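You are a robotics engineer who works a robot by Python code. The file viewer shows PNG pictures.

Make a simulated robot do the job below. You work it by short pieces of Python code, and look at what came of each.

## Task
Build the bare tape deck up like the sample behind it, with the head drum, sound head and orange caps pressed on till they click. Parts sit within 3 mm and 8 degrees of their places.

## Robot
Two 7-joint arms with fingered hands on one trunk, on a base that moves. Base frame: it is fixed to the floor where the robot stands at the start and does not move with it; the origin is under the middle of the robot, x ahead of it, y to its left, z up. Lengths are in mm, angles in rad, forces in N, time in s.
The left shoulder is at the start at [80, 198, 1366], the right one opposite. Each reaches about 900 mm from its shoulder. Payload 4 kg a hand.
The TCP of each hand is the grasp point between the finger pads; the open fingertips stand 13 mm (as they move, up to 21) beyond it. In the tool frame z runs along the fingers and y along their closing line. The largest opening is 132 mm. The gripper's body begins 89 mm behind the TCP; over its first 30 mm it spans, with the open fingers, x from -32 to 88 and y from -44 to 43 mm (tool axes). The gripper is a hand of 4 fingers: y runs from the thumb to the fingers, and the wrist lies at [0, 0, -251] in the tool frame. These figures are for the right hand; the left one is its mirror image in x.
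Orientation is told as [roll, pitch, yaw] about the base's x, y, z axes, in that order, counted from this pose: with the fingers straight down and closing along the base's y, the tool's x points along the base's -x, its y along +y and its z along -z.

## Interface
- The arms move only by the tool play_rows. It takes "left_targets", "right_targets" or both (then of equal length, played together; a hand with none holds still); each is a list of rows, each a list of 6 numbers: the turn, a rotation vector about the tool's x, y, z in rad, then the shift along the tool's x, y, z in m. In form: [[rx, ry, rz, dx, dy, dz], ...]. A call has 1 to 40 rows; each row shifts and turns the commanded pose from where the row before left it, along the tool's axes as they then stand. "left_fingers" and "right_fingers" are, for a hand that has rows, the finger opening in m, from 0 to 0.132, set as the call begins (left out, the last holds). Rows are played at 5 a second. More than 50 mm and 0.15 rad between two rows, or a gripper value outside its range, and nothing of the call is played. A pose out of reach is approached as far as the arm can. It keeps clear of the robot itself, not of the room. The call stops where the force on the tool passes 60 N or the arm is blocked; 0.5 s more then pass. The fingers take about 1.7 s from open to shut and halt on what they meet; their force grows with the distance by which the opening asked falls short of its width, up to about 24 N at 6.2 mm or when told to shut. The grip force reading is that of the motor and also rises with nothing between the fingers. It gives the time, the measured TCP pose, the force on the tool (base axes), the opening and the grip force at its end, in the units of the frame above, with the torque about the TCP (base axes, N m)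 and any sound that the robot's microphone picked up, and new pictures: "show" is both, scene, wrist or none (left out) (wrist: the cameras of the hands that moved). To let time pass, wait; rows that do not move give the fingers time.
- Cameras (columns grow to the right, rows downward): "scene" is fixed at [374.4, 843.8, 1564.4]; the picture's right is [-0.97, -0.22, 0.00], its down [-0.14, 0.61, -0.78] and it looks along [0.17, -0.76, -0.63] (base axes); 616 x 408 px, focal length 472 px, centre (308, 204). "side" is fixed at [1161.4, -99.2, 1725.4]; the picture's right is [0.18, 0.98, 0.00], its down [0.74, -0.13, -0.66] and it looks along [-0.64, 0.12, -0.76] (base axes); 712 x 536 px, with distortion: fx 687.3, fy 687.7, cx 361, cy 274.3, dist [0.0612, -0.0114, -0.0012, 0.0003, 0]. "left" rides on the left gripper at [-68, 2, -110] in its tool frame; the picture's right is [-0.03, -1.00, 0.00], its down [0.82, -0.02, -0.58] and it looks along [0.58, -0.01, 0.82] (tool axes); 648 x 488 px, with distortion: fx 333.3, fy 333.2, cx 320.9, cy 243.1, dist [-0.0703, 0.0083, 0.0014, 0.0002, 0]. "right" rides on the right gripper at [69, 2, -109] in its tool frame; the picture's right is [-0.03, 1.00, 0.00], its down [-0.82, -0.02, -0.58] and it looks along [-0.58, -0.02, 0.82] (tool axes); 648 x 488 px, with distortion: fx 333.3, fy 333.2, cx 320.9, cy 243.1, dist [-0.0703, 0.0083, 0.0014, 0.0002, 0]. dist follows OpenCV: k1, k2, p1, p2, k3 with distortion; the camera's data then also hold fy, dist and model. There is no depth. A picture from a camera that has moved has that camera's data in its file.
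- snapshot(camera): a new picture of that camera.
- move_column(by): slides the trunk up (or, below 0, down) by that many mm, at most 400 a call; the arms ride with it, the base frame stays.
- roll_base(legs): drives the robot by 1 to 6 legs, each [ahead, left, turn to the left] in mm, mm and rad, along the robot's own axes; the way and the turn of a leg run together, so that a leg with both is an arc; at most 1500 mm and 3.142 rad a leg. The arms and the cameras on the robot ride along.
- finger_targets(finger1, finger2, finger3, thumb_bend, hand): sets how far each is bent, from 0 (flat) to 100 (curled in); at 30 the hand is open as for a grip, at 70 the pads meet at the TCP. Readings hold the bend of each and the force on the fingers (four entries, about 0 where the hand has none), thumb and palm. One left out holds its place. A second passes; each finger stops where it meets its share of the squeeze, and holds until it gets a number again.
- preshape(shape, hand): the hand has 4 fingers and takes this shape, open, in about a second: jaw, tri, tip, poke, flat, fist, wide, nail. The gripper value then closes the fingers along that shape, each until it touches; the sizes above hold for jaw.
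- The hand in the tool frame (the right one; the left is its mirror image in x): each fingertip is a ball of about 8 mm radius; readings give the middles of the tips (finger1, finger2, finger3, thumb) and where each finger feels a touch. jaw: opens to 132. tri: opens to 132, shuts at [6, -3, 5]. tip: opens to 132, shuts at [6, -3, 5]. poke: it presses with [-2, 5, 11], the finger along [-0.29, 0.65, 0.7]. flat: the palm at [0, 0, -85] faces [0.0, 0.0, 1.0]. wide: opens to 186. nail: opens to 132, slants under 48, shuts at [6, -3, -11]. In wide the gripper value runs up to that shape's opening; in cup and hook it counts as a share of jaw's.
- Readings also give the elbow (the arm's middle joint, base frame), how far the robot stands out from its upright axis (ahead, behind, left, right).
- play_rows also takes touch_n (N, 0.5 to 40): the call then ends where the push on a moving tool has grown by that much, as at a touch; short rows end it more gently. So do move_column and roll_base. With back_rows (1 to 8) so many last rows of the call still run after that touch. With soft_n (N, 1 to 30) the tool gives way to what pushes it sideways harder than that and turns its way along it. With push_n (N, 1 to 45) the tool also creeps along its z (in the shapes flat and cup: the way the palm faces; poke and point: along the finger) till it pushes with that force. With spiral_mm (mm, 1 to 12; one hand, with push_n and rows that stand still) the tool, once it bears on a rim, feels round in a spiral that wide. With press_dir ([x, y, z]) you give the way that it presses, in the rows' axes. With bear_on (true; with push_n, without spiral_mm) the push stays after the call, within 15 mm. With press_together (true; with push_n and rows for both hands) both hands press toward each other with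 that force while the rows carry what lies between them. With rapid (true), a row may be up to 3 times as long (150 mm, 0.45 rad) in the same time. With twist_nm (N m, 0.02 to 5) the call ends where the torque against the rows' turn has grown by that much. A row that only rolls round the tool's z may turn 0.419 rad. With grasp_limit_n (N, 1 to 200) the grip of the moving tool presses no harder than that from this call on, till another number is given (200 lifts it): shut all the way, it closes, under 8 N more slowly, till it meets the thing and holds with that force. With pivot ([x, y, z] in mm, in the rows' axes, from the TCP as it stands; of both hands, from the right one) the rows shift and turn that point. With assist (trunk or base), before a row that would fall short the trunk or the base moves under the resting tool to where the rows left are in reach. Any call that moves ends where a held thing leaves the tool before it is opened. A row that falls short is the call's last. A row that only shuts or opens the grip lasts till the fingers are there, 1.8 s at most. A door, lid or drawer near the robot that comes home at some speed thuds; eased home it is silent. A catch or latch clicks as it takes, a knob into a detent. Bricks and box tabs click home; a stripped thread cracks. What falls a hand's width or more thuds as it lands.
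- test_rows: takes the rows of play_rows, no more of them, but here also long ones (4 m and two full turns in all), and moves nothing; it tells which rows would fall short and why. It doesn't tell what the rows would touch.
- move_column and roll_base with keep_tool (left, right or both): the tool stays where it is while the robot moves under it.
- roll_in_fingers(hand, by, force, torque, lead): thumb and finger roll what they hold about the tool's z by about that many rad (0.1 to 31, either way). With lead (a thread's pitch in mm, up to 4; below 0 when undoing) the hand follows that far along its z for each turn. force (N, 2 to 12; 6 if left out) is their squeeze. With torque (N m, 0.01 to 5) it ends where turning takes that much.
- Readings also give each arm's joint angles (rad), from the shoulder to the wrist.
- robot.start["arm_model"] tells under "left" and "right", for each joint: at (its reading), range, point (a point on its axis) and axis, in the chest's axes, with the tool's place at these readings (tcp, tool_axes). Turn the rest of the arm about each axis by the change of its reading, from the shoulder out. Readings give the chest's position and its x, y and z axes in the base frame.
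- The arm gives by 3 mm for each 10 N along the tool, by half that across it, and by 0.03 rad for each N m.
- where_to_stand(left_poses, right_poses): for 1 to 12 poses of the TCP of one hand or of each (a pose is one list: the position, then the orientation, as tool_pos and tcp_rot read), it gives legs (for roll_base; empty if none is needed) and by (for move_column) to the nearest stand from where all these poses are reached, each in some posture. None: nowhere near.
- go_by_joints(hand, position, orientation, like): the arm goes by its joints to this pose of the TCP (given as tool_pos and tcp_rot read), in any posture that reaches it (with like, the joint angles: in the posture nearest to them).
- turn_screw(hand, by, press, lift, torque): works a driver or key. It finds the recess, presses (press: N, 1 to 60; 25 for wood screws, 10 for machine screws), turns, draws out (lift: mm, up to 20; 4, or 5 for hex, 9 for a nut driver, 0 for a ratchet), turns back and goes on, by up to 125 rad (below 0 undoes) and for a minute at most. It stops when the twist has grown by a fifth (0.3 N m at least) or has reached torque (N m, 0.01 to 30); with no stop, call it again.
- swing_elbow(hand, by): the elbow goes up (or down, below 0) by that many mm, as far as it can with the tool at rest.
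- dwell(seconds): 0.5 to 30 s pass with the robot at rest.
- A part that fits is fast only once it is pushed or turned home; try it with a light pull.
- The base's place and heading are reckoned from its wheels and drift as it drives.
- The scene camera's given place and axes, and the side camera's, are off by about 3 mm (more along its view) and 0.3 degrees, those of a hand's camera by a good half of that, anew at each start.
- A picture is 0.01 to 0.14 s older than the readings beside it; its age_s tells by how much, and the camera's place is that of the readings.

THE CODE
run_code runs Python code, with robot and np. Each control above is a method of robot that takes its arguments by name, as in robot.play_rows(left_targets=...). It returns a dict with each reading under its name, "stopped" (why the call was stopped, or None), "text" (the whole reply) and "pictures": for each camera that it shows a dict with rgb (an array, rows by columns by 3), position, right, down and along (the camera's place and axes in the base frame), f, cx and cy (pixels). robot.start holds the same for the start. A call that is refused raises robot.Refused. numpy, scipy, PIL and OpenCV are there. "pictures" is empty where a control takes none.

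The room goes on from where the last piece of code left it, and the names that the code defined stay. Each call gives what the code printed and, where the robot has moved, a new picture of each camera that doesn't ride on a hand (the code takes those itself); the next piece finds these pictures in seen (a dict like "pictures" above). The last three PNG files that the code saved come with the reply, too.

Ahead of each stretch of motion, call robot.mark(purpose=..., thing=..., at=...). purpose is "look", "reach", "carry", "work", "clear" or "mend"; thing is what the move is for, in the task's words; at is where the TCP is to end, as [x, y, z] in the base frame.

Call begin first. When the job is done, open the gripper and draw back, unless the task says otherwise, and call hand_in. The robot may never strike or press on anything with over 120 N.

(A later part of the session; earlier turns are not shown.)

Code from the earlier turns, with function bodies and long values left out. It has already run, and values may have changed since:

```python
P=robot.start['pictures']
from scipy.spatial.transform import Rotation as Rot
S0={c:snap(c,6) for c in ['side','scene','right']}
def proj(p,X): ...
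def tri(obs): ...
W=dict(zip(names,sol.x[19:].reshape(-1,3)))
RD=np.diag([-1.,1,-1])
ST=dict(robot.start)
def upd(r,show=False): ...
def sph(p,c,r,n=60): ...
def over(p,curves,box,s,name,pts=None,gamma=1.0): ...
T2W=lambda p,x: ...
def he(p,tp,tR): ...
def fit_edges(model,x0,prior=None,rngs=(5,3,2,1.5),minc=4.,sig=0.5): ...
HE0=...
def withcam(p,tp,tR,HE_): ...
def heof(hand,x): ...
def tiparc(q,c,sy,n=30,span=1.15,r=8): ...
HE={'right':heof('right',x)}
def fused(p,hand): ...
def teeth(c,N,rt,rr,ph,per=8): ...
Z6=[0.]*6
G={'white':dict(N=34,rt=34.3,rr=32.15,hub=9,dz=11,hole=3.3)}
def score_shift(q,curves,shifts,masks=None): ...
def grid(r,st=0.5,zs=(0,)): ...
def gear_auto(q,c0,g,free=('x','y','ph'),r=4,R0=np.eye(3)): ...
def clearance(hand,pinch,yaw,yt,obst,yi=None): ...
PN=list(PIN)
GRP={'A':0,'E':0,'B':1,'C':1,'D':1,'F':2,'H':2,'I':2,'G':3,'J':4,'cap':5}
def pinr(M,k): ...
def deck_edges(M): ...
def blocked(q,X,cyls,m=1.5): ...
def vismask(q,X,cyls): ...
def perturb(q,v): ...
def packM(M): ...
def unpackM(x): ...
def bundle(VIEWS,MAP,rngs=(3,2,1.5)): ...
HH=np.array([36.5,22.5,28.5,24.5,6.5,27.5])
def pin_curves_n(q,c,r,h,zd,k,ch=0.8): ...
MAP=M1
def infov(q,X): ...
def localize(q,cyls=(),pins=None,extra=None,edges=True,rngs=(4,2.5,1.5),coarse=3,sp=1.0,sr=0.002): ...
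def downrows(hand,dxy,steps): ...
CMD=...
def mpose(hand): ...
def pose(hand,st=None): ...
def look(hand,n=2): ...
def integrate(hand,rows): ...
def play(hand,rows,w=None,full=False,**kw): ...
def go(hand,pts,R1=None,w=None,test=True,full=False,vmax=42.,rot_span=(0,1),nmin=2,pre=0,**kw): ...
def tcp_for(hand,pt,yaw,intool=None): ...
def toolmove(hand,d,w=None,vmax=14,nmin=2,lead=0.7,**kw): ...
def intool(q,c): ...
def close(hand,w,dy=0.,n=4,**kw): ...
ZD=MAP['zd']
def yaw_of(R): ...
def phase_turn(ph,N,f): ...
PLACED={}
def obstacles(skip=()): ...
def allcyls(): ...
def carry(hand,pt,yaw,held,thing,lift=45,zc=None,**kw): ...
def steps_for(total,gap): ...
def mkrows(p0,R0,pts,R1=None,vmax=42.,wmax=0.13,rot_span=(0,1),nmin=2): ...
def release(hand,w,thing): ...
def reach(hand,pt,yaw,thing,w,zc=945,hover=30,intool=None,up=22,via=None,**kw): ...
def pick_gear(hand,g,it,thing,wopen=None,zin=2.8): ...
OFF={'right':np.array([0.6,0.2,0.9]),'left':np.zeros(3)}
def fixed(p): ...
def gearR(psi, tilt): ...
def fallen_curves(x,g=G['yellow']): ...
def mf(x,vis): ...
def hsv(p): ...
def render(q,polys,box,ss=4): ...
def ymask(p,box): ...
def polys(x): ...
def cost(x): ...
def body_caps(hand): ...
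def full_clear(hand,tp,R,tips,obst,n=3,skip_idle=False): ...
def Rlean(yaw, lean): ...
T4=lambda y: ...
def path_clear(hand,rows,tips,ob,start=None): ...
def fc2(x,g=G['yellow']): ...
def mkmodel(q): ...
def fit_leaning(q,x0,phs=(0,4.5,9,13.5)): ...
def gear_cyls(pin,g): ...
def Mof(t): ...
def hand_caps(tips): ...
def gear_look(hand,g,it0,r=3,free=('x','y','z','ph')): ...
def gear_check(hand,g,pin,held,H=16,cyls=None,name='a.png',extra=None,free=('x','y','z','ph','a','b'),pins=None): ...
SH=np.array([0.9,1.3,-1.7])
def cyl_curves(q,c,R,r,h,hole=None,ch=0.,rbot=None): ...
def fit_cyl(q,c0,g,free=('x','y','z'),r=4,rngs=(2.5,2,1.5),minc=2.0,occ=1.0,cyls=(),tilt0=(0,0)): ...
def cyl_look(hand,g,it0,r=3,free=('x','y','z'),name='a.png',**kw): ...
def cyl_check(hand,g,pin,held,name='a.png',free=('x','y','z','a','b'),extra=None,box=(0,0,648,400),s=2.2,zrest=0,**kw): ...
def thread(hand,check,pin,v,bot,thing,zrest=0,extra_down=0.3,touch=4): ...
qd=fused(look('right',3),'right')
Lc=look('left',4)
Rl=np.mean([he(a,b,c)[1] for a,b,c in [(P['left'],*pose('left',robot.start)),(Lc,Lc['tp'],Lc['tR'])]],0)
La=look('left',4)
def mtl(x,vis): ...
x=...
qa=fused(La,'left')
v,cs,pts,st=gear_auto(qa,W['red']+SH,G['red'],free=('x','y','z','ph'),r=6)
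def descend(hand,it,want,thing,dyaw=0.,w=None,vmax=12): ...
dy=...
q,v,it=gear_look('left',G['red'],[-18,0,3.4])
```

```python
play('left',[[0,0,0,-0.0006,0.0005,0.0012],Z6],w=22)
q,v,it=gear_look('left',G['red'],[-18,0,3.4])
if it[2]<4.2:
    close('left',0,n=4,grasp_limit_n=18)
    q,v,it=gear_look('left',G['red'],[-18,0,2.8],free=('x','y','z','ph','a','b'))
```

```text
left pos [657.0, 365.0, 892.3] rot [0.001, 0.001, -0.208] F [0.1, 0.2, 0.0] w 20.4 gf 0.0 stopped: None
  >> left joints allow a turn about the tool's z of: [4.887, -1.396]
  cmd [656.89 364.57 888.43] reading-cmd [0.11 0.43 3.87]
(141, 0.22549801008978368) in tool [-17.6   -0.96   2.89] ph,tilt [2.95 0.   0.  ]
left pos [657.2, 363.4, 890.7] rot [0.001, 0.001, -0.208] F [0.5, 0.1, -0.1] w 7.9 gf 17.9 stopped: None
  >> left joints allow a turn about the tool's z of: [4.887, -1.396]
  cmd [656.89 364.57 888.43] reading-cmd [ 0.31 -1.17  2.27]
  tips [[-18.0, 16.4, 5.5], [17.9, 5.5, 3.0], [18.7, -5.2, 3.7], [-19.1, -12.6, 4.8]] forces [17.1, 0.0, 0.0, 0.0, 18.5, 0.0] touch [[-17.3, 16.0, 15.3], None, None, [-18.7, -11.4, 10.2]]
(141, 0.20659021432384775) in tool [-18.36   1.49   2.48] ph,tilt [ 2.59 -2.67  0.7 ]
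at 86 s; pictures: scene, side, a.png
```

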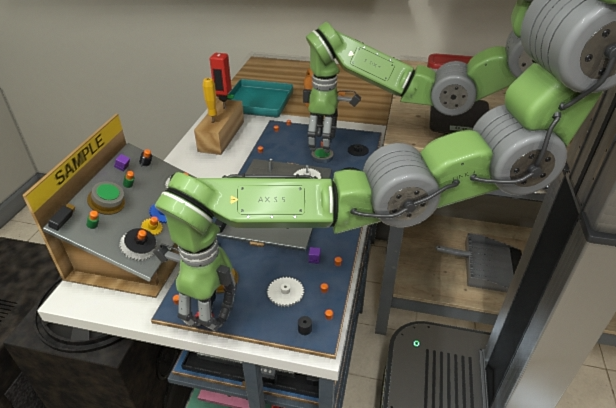

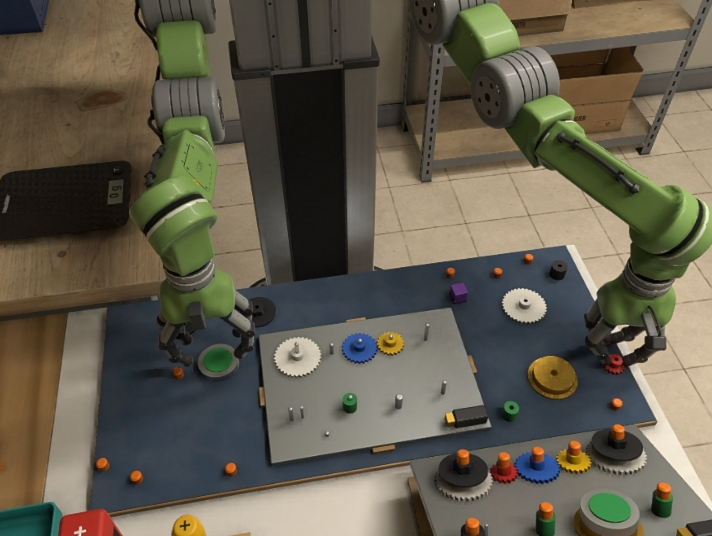

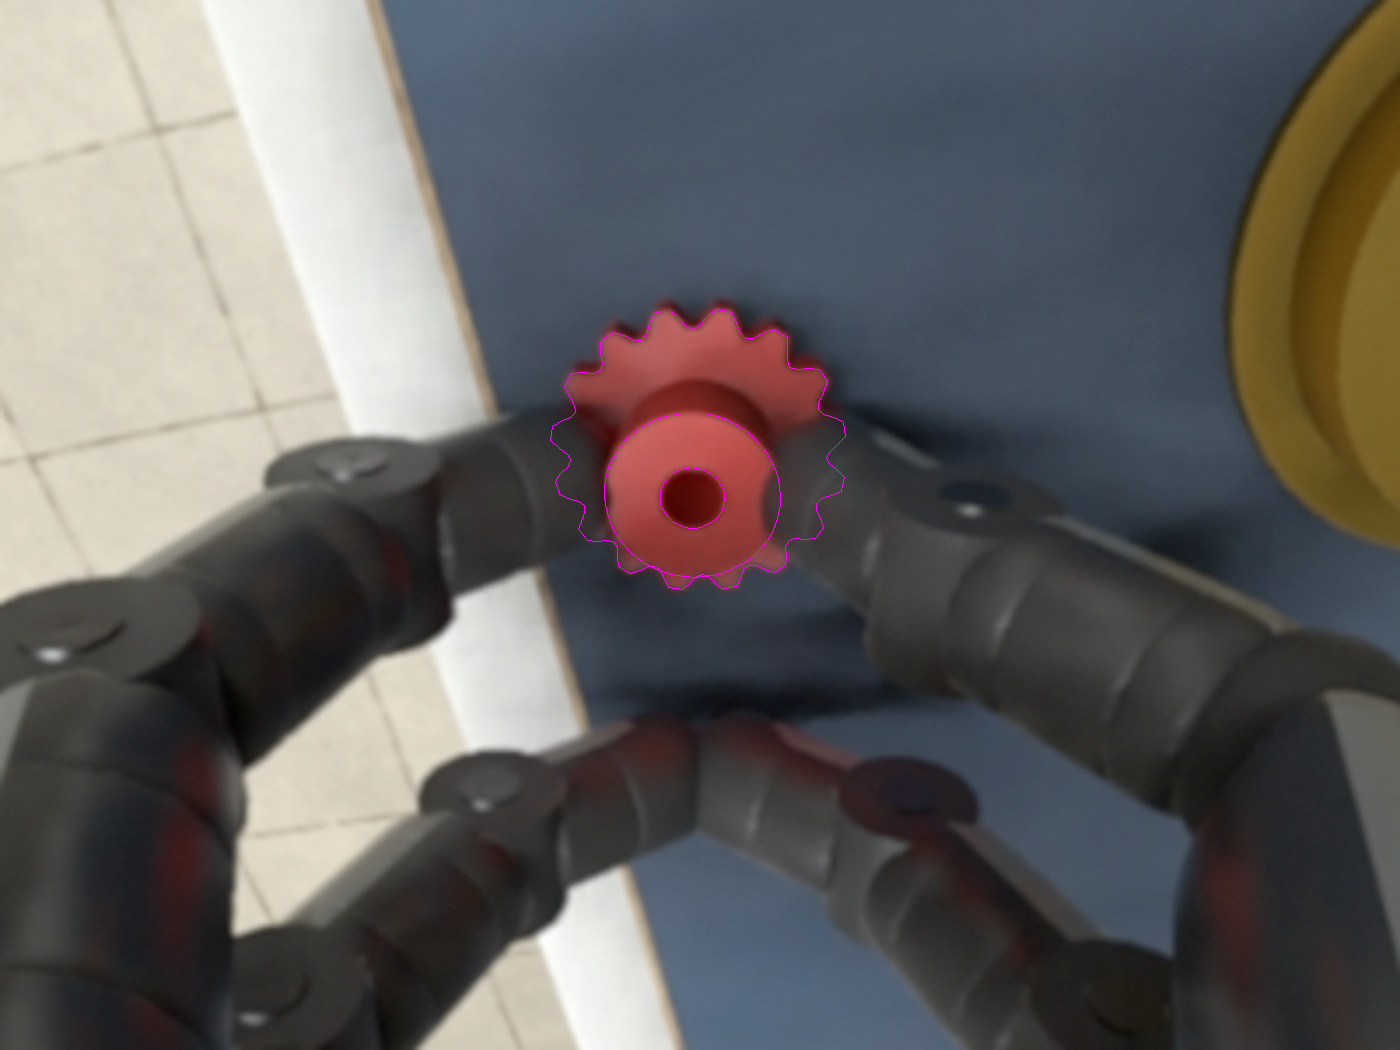

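```python
robot.mark(purpose='mend',thing='red gear',at=list(pose('left')[0]+[0,0,1.3]))
play('left',[Z6,[0,0,0,0,0.0005,-0.0013],Z6],w=23)
print(ST['left_fingertips'])
q,v,it=gear_look('left',G['red'],[-18,0.5,3.6])
```

```text
left pos [657.0, 364.1, 891.8] rot [0.001, 0.001, -0.208] F [0.9, -0.4, -0.2] w 22.8 gf 0.1 stopped: None
  >> left joints allow a turn about the tool's z of: [4.887, -1.396]
  cmd [656.99 365.06 889.73] reading-cmd [ 0.01 -0.96  2.07]
[[-18.3, 19.0, 5.0], [17.8, 19.6, 4.4], [17.3, -19.3, 5.0], [-18.5, -19.3, 5.0]]
(178, 0.18845576179444606) in tool [-18.02  -0.62   4.35] ph,tilt [2.29 0.   0.  ]
at 87 s; pictures: scene, side, a.png
```

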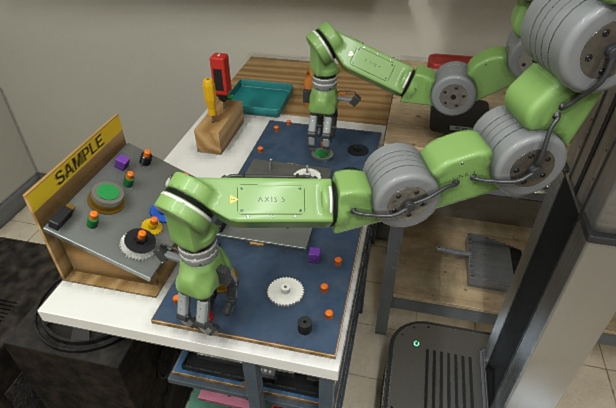

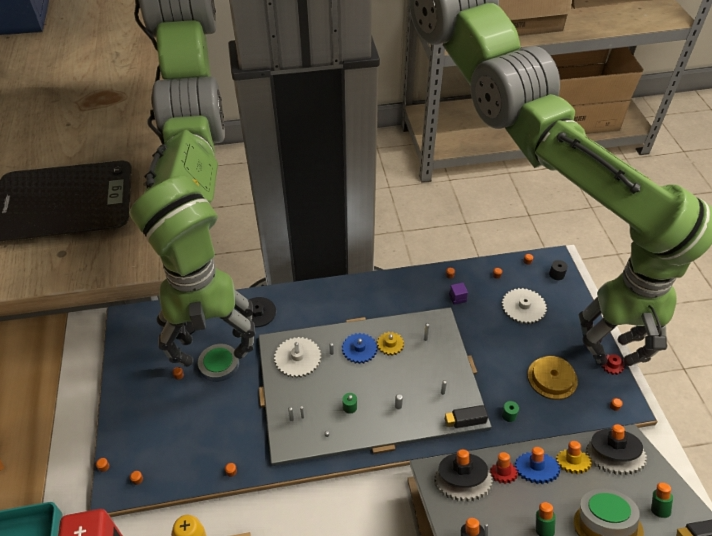

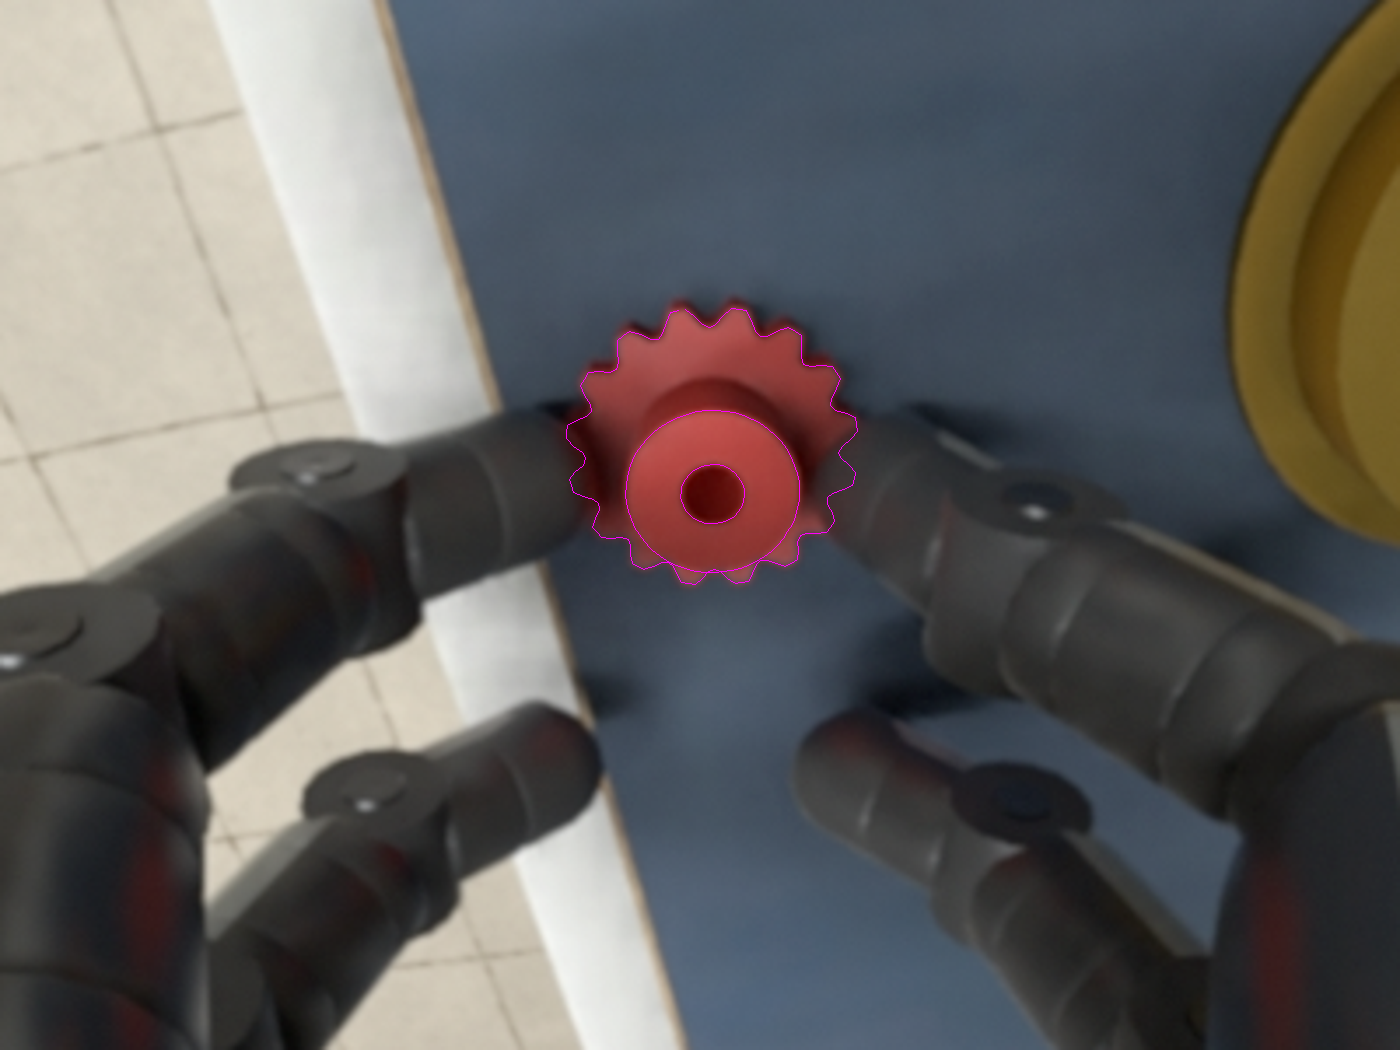

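```python
play('left',[[0,0,0,0,-0.0004,0.0004]])
close('left',0,n=3,grasp_limit_n=18)
q,v,it=gear_look('left',G['red'],[-18,0,3.2],free=('x','y','z','ph','a','b'))
```

```text
left pos [657.0, 364.2, 891.7] rot [0.001, 0.001, -0.208] F [0.4, 0.0, 0.3] w 22.8 gf 0.0 stopped: None
  >> left joints allow a turn about the tool's z of: [4.887, -1.396]
  cmd [656.91 364.66 889.33] reading-cmd [ 0.09 -0.46  2.37]
left pos [657.6, 364.2, 891.8] rot [0.001, 0.001, -0.208] F [0.3, -0.6, 0.2] w 8.6 gf 17.9 stopped: None
  >> left joints allow a turn about the tool's z of: [4.887, -1.396]
  cmd [656.91 364.66 889.33] reading-cmd [ 0.69 -0.46  2.47]
  tips [[-18.1, 14.0, 4.5], [18.4, 5.5, 4.3], [17.8, -5.1, 4.2], [-18.9, -13.3, 5.0]] forces [14.0, 0.1, 0.0, 0.1, 14.2, 0.0] touch [[-18.6, 8.7, 5.3], None, None, [-18.6, -8.4, 5.6]]
(133, 0.18869235462135361) in tool [-17.64   0.12   3.01] ph,tilt [-0.11 -0.21  0.09]
at 89 s; pictures: scene, side, a.png
```

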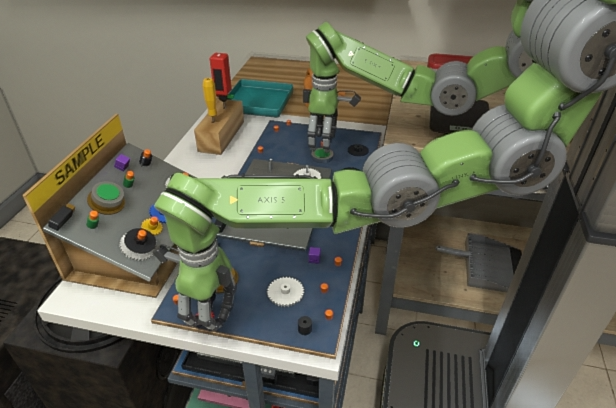

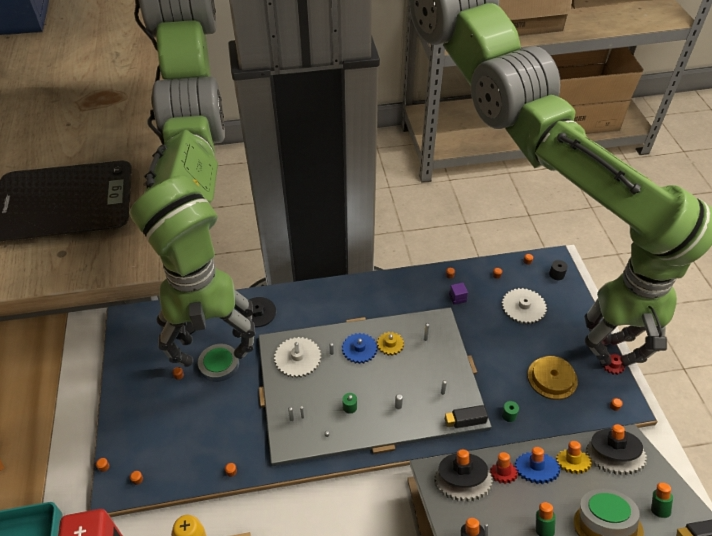

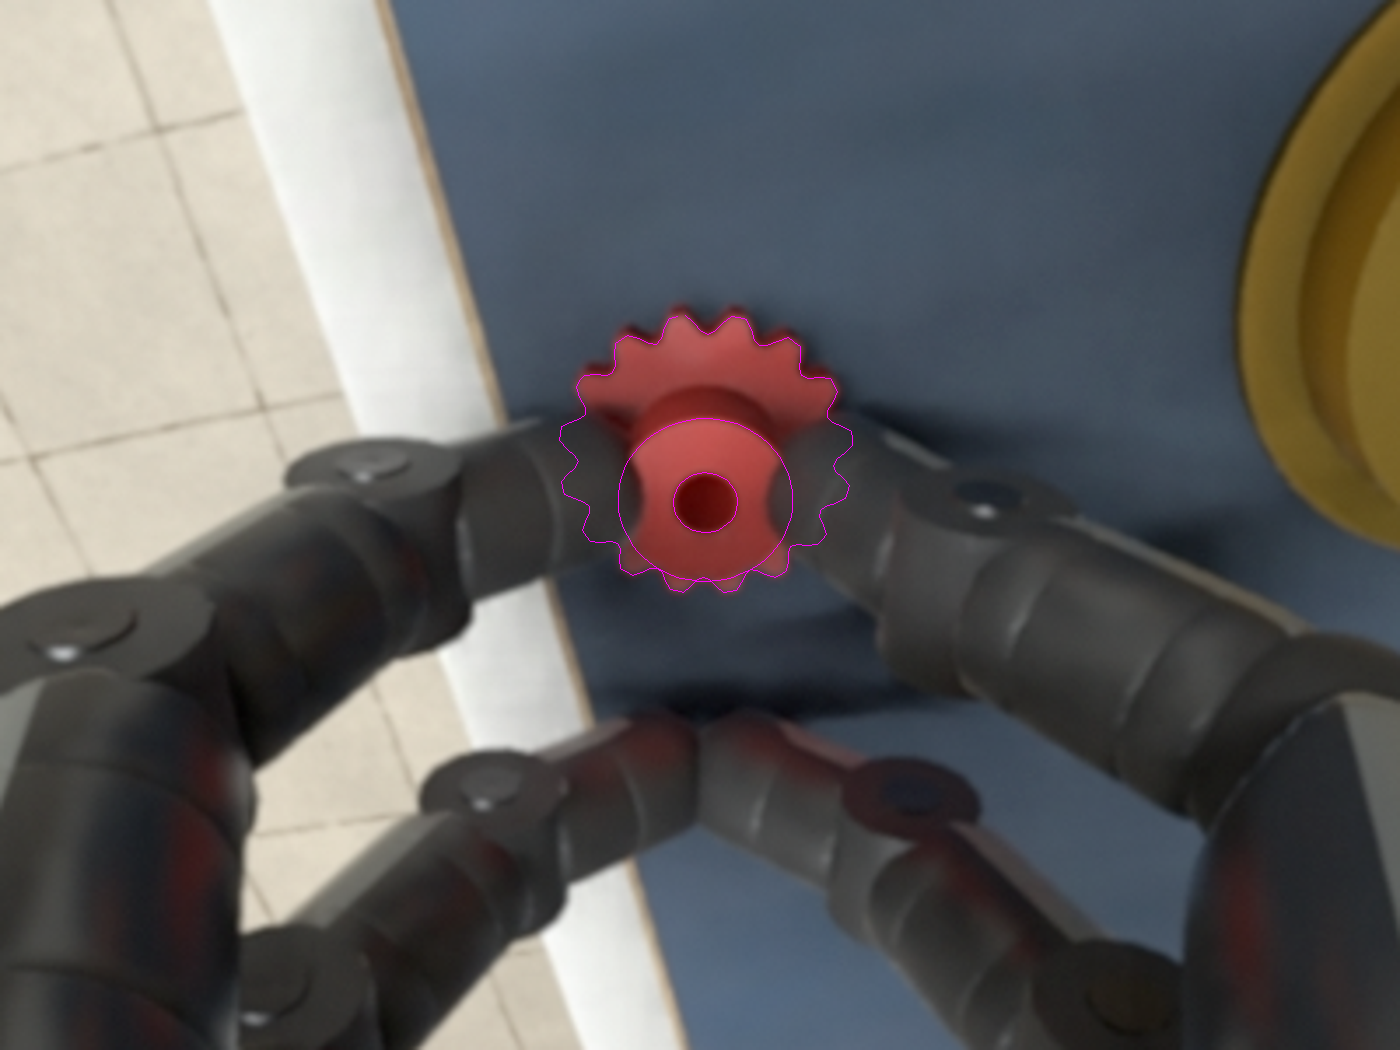

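```python
held=it.copy(); yaw=np.radians(-18); OFF['left']=np.array([0.3,-0.3,1.3])
carry('left',np.r_[MAP['xy']['B'],ZD+23.2+6.5+16]-OFF['left'],yaw,held,'red gear',zc=950,vmax=40)
print(ST['left_finger forces'])
ql,v,bot=gear_check('left',G['red'],'B',held)
```

```text
left pos [572.3, -36.3, 929.3] rot [0.005, 0.003, -0.31] F [-0.2, -0.3, 0.5] w 8.6 gf 18.2 stopped: None
  >> left joints allow a turn about the tool's z of: [5.934, -0.524]
  cmd [571.16 -35.26 927.94] reading-cmd [ 1.14 -1.04  1.36]
[15.6, 0.0, 0.0, 0.0, 15.6, 0.0]
loc [ 1.51 -0.3   0.48] [ 0.63 -0.06 -1.2 ] (68, 0.13598054047015304)
part [589.66 -41.31 925.55] ph,tilt deg [13.73 -0.2  -0.8 ] (112, 0.2822252800266055) in tool [-17.47   0.55   3.84] tool-cmd [ 1.7  -1.27  1.48] f 0.38969750424576644
pin - bore(bottom) [-1.61  0.47] (top) [-1.39  0.42] gap to pin top 5.8153731417187835 to deck 29.015373141718783
at 93 s; pictures: scene, side, a.png
```

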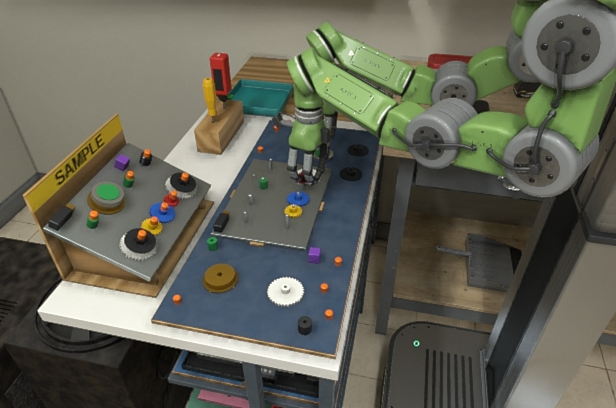

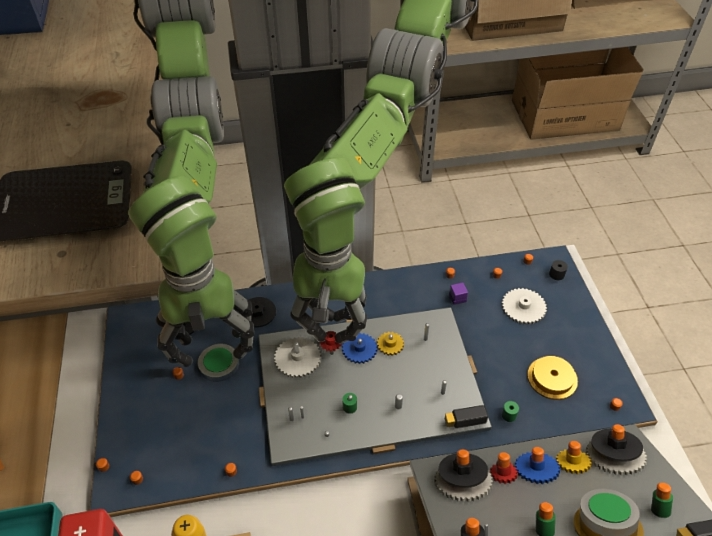

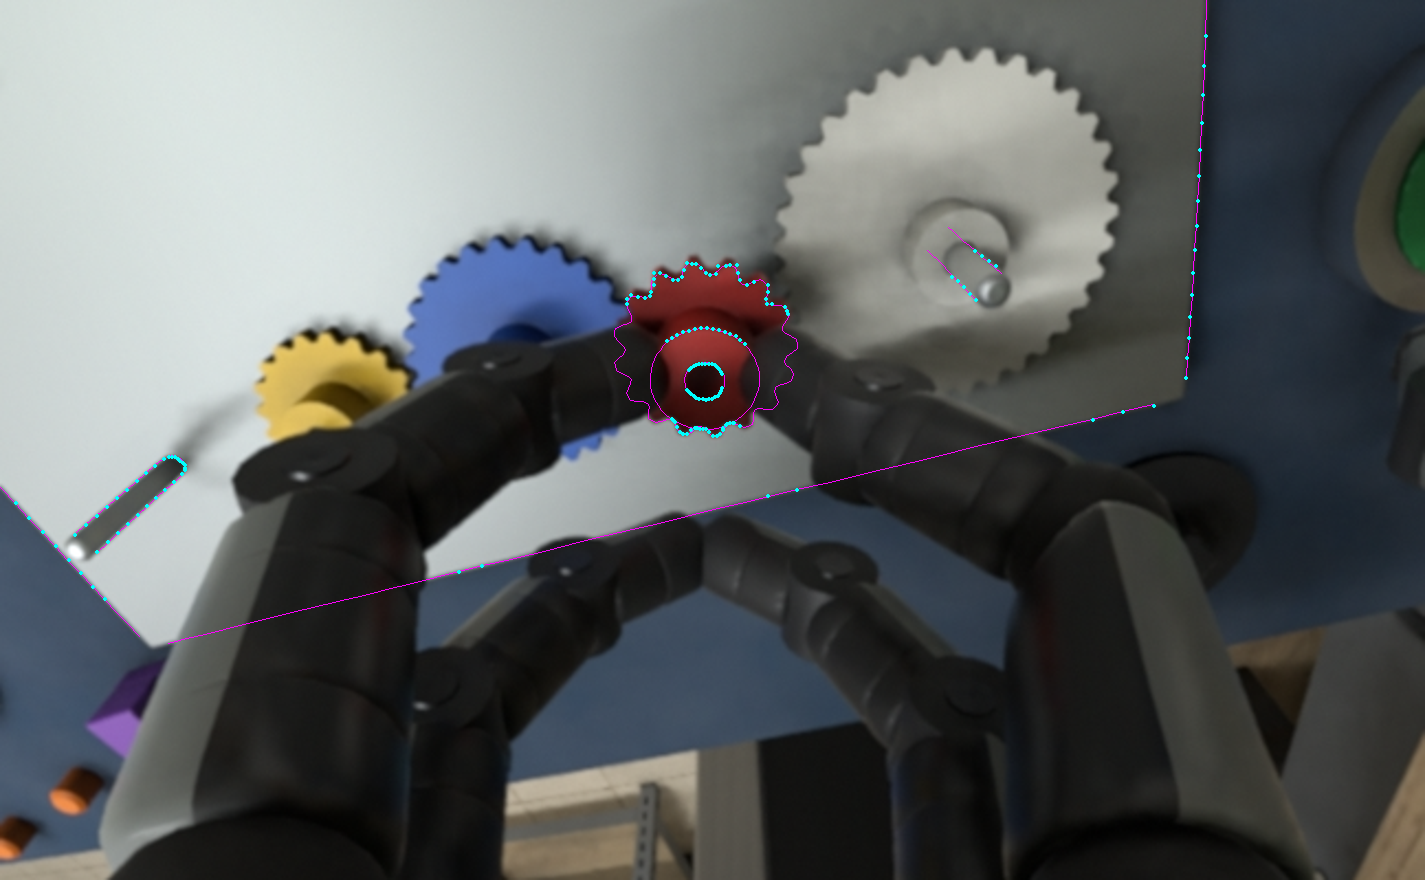

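```python
GEARS={'A':['white',None],'C':['blue',None],'D':['yellow',None]}
def update_phases(q,keys):
    for k in keys:
        g=G[GEARS[k][0]]; c=np.r_[MAP['xy'][k],ZD+5]; phs=np.arange(16)/16*2*np.pi/g['N']; sc=[]
        for a in phs:
            X=teeth(c,g['N'],g['rt'],g['rr'],a); m=vismask(q,X,q.get('cyl',[]))&infov(q,X); sc.append(score_shift(q,[X],grid(0.5),[m]).max()/max(m.sum(),1))
        GEARS[k][1]=phs[int(np.argmax(sc))]; print(k,'f',((np.pi/2-GEARS[k][1])*g['N']/2/np.pi)%1,round(max(sc)/np.mean(sc),2))
def gear_marks(q,cyls=()):
    out=[]
    for k,(nm,ph) in GEARS.items():
        if ph is None: continue
        g=G[nm]; X=teeth(np.r_[MAP['xy'][k],ZD+5],g['N'],g['rt'],g['rr'],ph,per=6)
        others=[c for c in list(cyls) if c[3]>ZD+5.5]+[(MAP['xy'][j],pinr(MAP,j),ZD,ZD+HH[GRP[j]]) for j in PN]
        out.append((X,vismask(q,X,others)))
    return out
_localize=localize
def localize(q,cyls=(),pins=None,extra=None,**kw):
    r=_localize(q,cyls,pins,extra=lambda q_:gear_marks(q_,cyls)+(extra(q_) if extra else []),**kw); r['cyl']=[c for c in cyls if c[3]>ZD+5.5]; return r
c=v[:3]; ql['cyl']=[(c,17.3,c[2]-16,c[2]-11)]+[x for x in allcyls() if x[3]>ZD+5.5]
update_phases(ql,'ACD')
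ql,v,bot=gear_check('left',G['red'],'B',[-17.5,0.5,3.5])
```

```text
A f 0.3125 1.48
C f 0.375 1.28
D f 0.1874999999999991 1.18
loc [ 1.47 -0.21 -0.06] [3.73 6.59 0.37] (319, 0.3453727971986986)
part [589.61 -41.18 924.89] ph,tilt deg [13.75 -0.38 -0.26] (114, 0.2508856092571416) in tool [-17.47   0.55   3.83] tool-cmd [ 1.66 -1.18  0.94] f 0.3890093019830241
pin - bore(bottom) [-1.4  0.4] (top) [-1.33  0.29] gap to pin top 5.152877427838735 to deck 28.352877427838735
at 93 s; pictures: a.png
```

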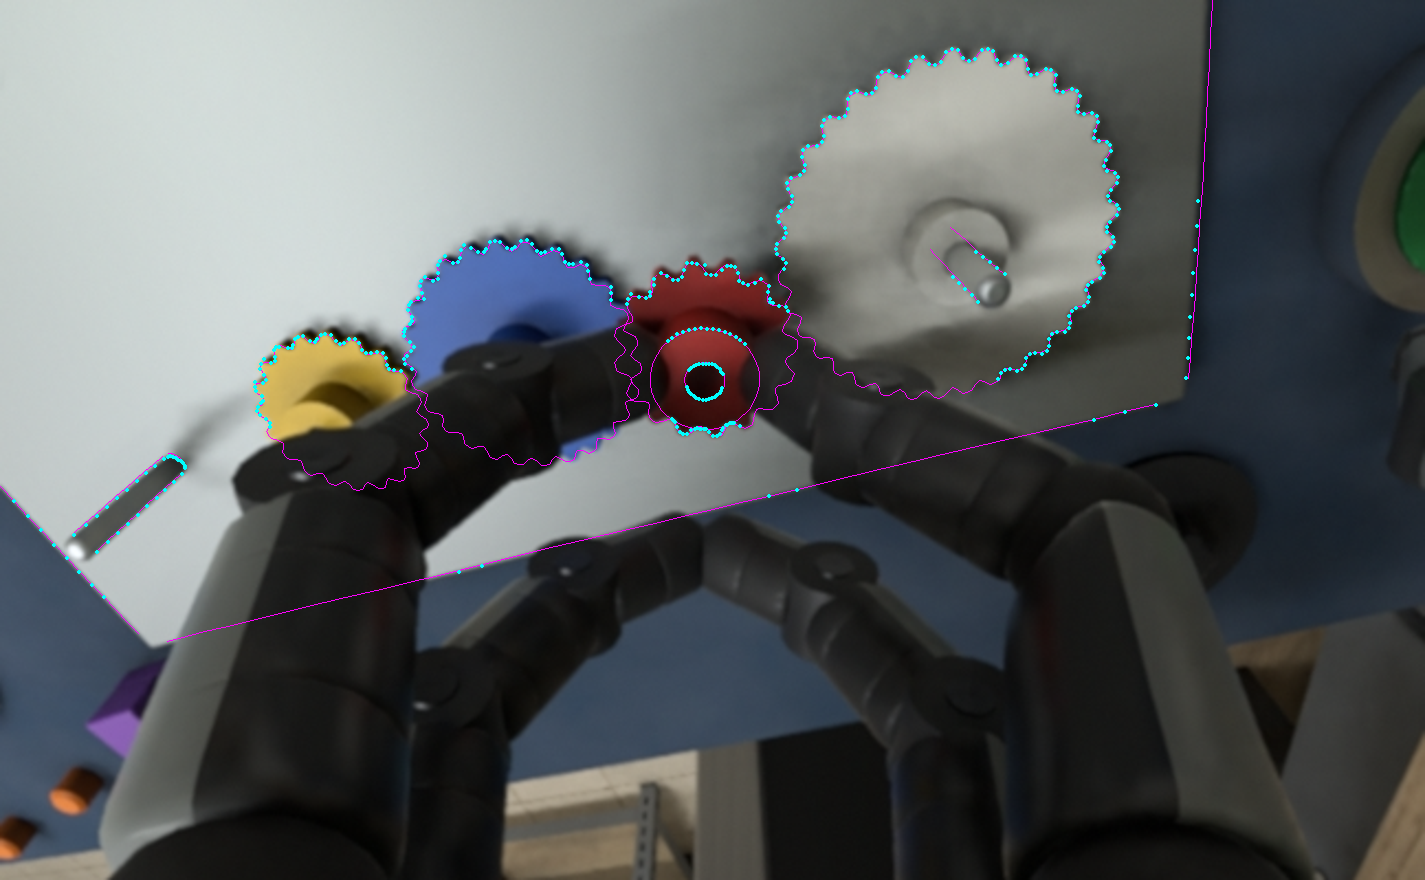

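```python
p0,R0=pose('left'); hi=np.array([-17.5,0.5,3.8]); R1=Rot.from_rotvec([0,0,np.radians(3.3)]).as_matrix()@R0
tgt=p0+R0@hi-R1@hi+[-1.2,0.3,-2.2]
robot.mark(purpose='carry',thing='red gear',at=list(tgt+[0,0,-26]))
go('left',[tgt],R1,nmin=2)
chk=lambda:gear_check('left',G['red'],'B',hi)
ql,v,bot=chk()
ql,v,bot=thread('left',chk,'B',v,bot,'red gear',extra_down=0.0)
```

```text
left pos [568.3, -35.9, 927.4] rot [0.001, 0.0, -0.256] F [-0.6, 0.2, -0.1] w 8.6 gf 18.4 stopped: None
  >> left joints allow a turn about the tool's z of: [5.934, -0.524]
  cmd [569.7  -35.93 925.74] reading-cmd [-1.4   0.03  1.66]
loc [ 1.96  0.67 -0.19] [3.53 9.5  1.38] (344, 0.3296229567718221)
part [587.11 -39.73 923.12] ph,tilt deg [16.79 -0.55 -0.21] (113, 0.24926538009427796) in tool [-17.56   0.48   3.59] tool-cmd [0.33 0.14 1.14] f 0.2536474608756625
pin - bore(bottom) [ 1.1  -1.01] (top) [ 1.16 -1.16] gap to pin top 3.390070441453009 to deck 26.59007044145301
left pos [570.9, -36.1, 926.8] rot [0.001, 0.002, -0.256] F [0.3, 0.3, -1.0] w 8.6 gf 18.4 stopped: None
  >> left joints allow a turn about the tool's z of: [5.934, -0.524]
  cmd [570.71 -36.88 925.15] reading-cmd [0.19 0.78 1.65]
loc [ 1.82 -0.07  0.26] [4.5  6.94 0.88] (330, 0.33610712503759815)
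part [588.68 -40.31 923.05] ph,tilt deg [16.79 -0.65 -0.04] (111, 0.2860411166105887) in tool [-17.51   0.5    3.72] tool-cmd [0.93 0.5  1.8 ] f 0.25401725857459745
pin - bore(bottom) [-0.41 -0.4 ] (top) [-0.4  -0.58] gap to pin top 3.317993272643367 to deck 26.517993272643366
left pos [570.8, -36.6, 900.9] rot [0.001, 0.0, -0.256] F [0.0, -0.7, 1.2] w 8.7 gf 17.8 stopped: None
  >> left joints allow a turn about the tool's z of: [5.76, -0.524]
  cmd [570.36 -37.27 898.63] reading-cmd [0.44 0.67 2.27]
[16.1, 0.0, 0.1, 0.1, 16.6, 0.1]
loc [0.94 0.16 0.12] [3.34 5.57 2.94] (295, 0.3609685823990754)
part [588.55 -40.7  896.2 ] ph,tilt deg [16.98  0.28  0.1 ] (103, 0.15316085183888536) in tool [-17.43   0.35   4.09] tool-cmd [1.26 0.59 1.78] f 0.24544119187706093
pin - bore(bottom) [-0.25 -0.27] (top) [-0.28 -0.19] gap to pin top -23.532076742083472 to deck -0.3320767420834727
at 97 s; pictures: scene, side, a.png
```

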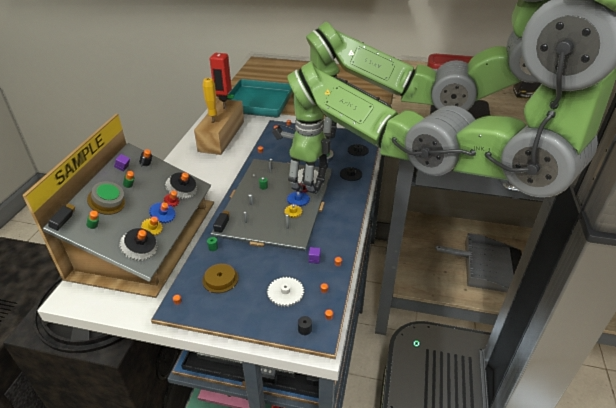

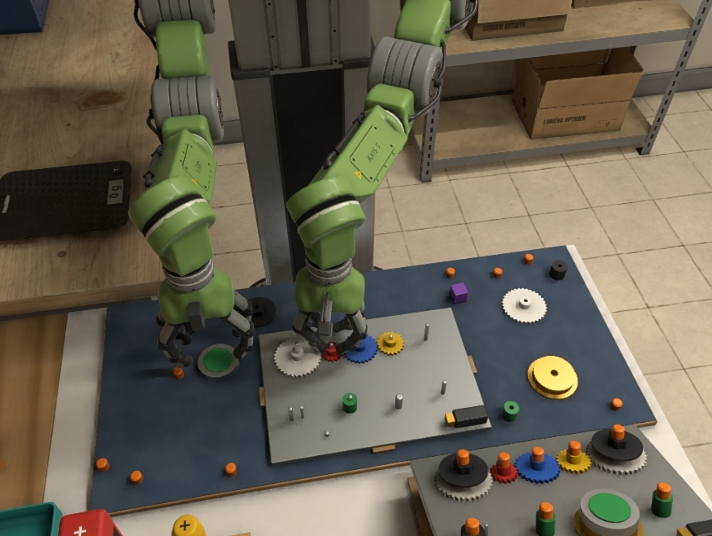

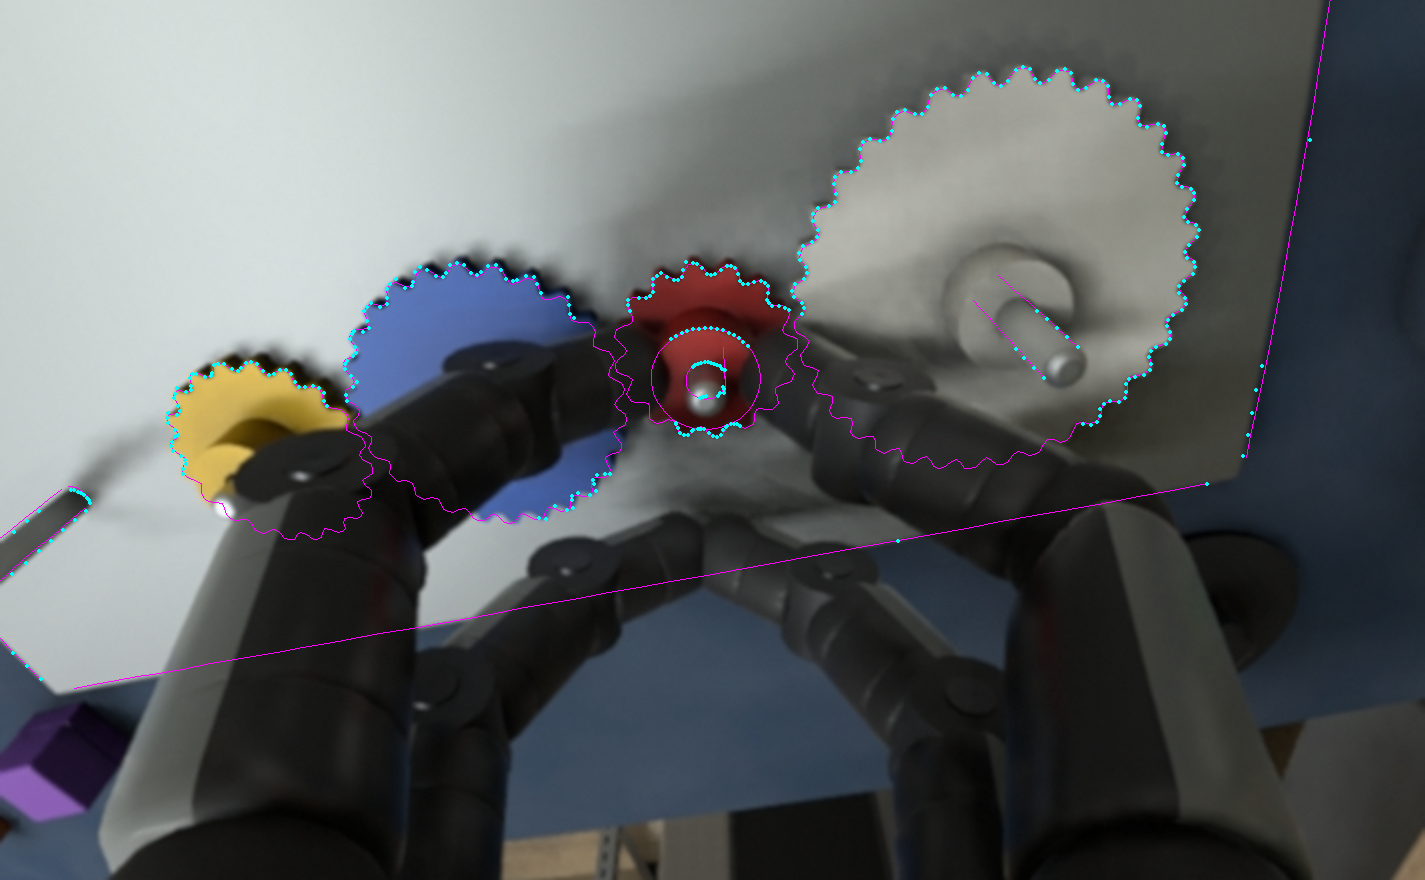

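```python
GEARS['B']=['red',v[3]]; PLACED['gB']=gear_cyls('B',G['red']); OFF['left']=np.array([0.8,0.2,1.5])
release('left',24,'red gear')
reach('left',W['whiteL']+SH-OFF['left'],np.radians(-12),'white gear',None,zc=945,hover=30,vmax=40,up=24)
q,v,it=gear_look('left',G['white'],[-18,-0.5,32.5],r=4)
```

```text
left pos [570.8, -37.1, 901.4] rot [-0.002, -0.002, -0.257] F [-0.2, -0.2, 2.5] w 29.8 gf 0.1 stopped: None
  >> left joints allow a turn about the tool's z of: [5.76, -0.524]
  cmd [570.36 -37.27 898.63] reading-cmd [0.44 0.17 2.77]
left pos [530.4, 274.0, 919.6] rot [0.003, 0.001, -0.211] F [0.0, -0.2, 0.7] w 23.8 gf 0.1 stopped: None
  >> left joints allow a turn about the tool's z of: [5.411, -1.047]
  cmd [529.35 274.3  918.05] reading-cmd [ 1.05 -0.3   1.55]
(289, 0.13185671294720125) in tool [-18.15  -0.14  32.72] ph,tilt [6.59 0.   0.  ]
at 102 s; pictures: scene, side, a.png
```

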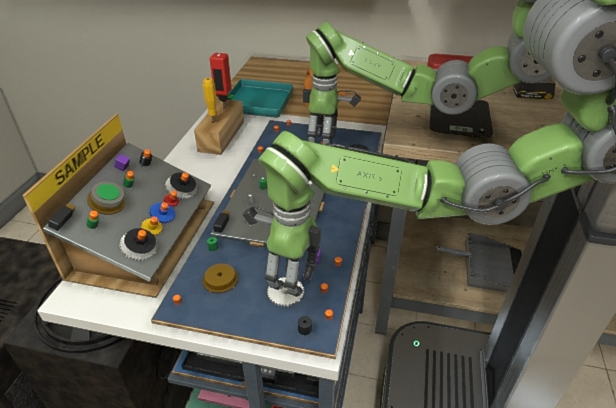

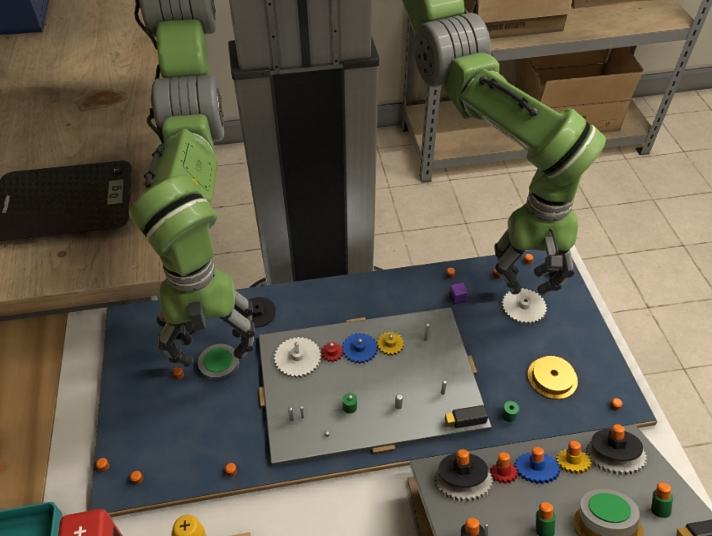

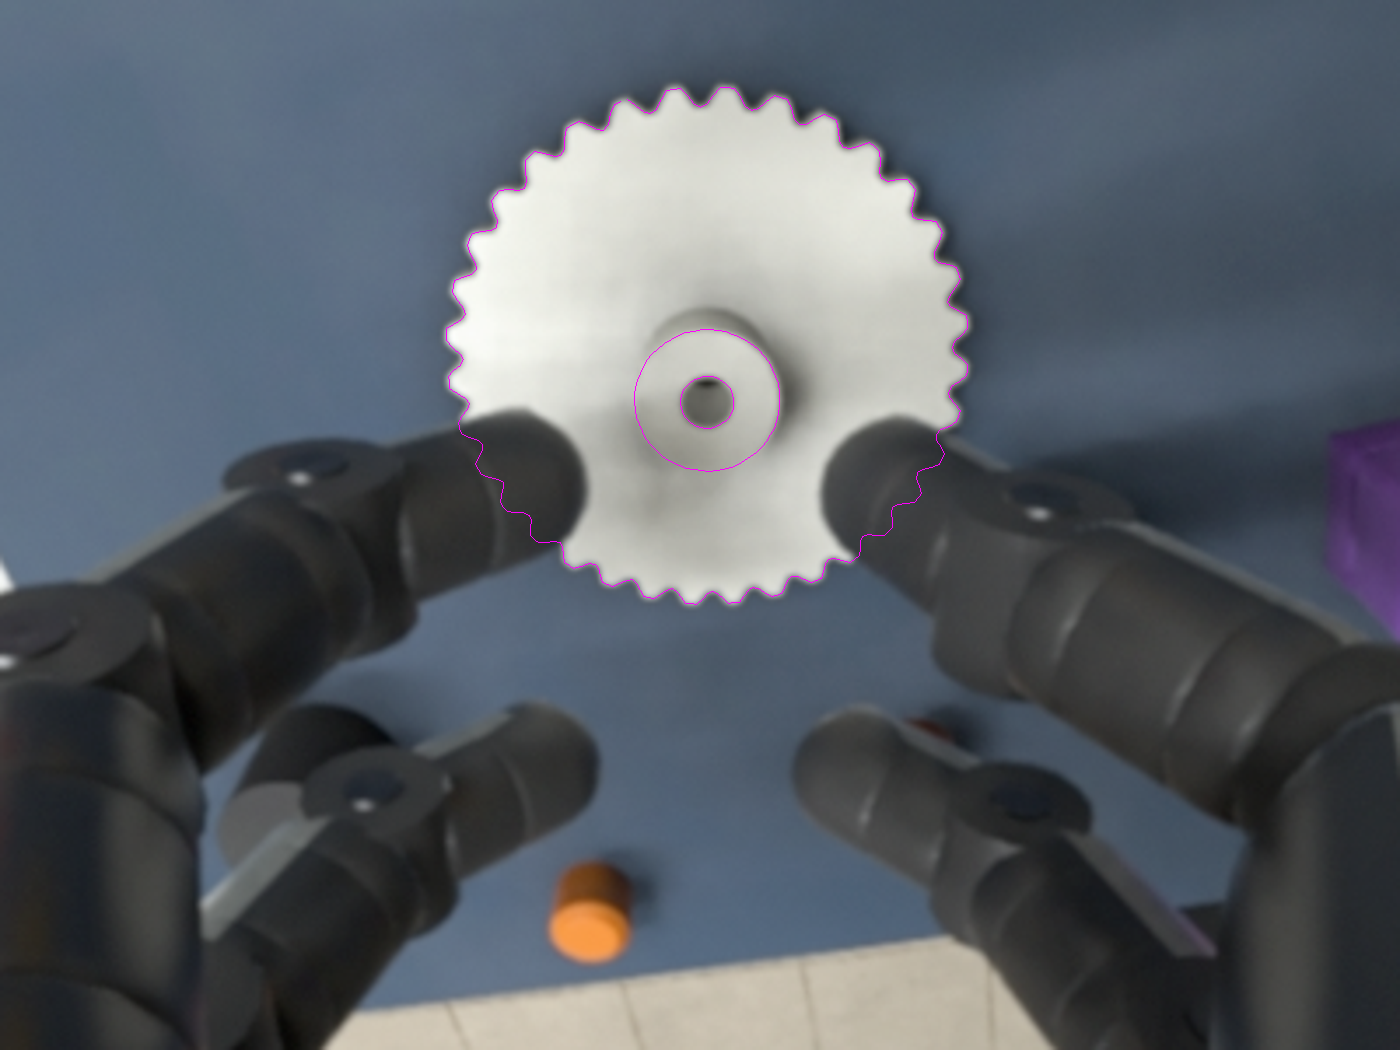

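```python
descend('left',it,[-18,0,3.0],'white gear',w=28)
q,v,it=gear_look('left',G['white'],[-18,0,3.0])
if abs(it[0]+18)<1.3 and abs(it[1])<2.2 and it[2]<4.1:
    close('left',0,dy=it[1]*0.7 if abs(it[1])>1 else 0,n=3,grasp_limit_n=20)
    q,v,it=gear_look('left',G['white'],[-18,0,2.6],free=('x','y','z','ph','a','b'))
```

```text
left pos [530.2, 273.3, 891.3] rot [0.003, -0.001, -0.211] F [-0.2, -0.2, 2.1] w 27.8 gf 0.1 stopped: None
  >> left joints allow a turn about the tool's z of: [5.236, -1.222]
  cmd [529.47 274.13 888.33] reading-cmd [ 0.73 -0.83  2.97]
(305, 0.14022575353540706) in tool [-17.57   0.37   3.63] ph,tilt [6.63 0.   0.  ]
left pos [530.8, 273.7, 892.1] rot [0.002, -0.003, -0.213] F [-0.3, -0.2, 4.7] w 7.7 gf 0.0 stopped: None
  >> left joints allow a turn about the tool's z of: [5.236, -1.222]
  cmd [529.47 274.13 888.33] reading-cmd [ 1.33 -0.43  3.77]
  tips [[-18.3, 16.0, 4.6], [18.4, 11.4, 6.9], [17.5, -9.1, 5.0], [-19.5, -15.1, 5.8]] forces [0.0, 2.7, 0.1, 0.0, 6.4, 0.1] touch [None, [14.3, 9.7, 16.4], None, [-16.0, -14.7, 14.3]]
(242, 0.14164550739560255) in tool [-17.11   1.09   4.62] ph,tilt [ 6.6  -0.03 -0.08]
at 105 s; pictures: scene, side, a.png
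```

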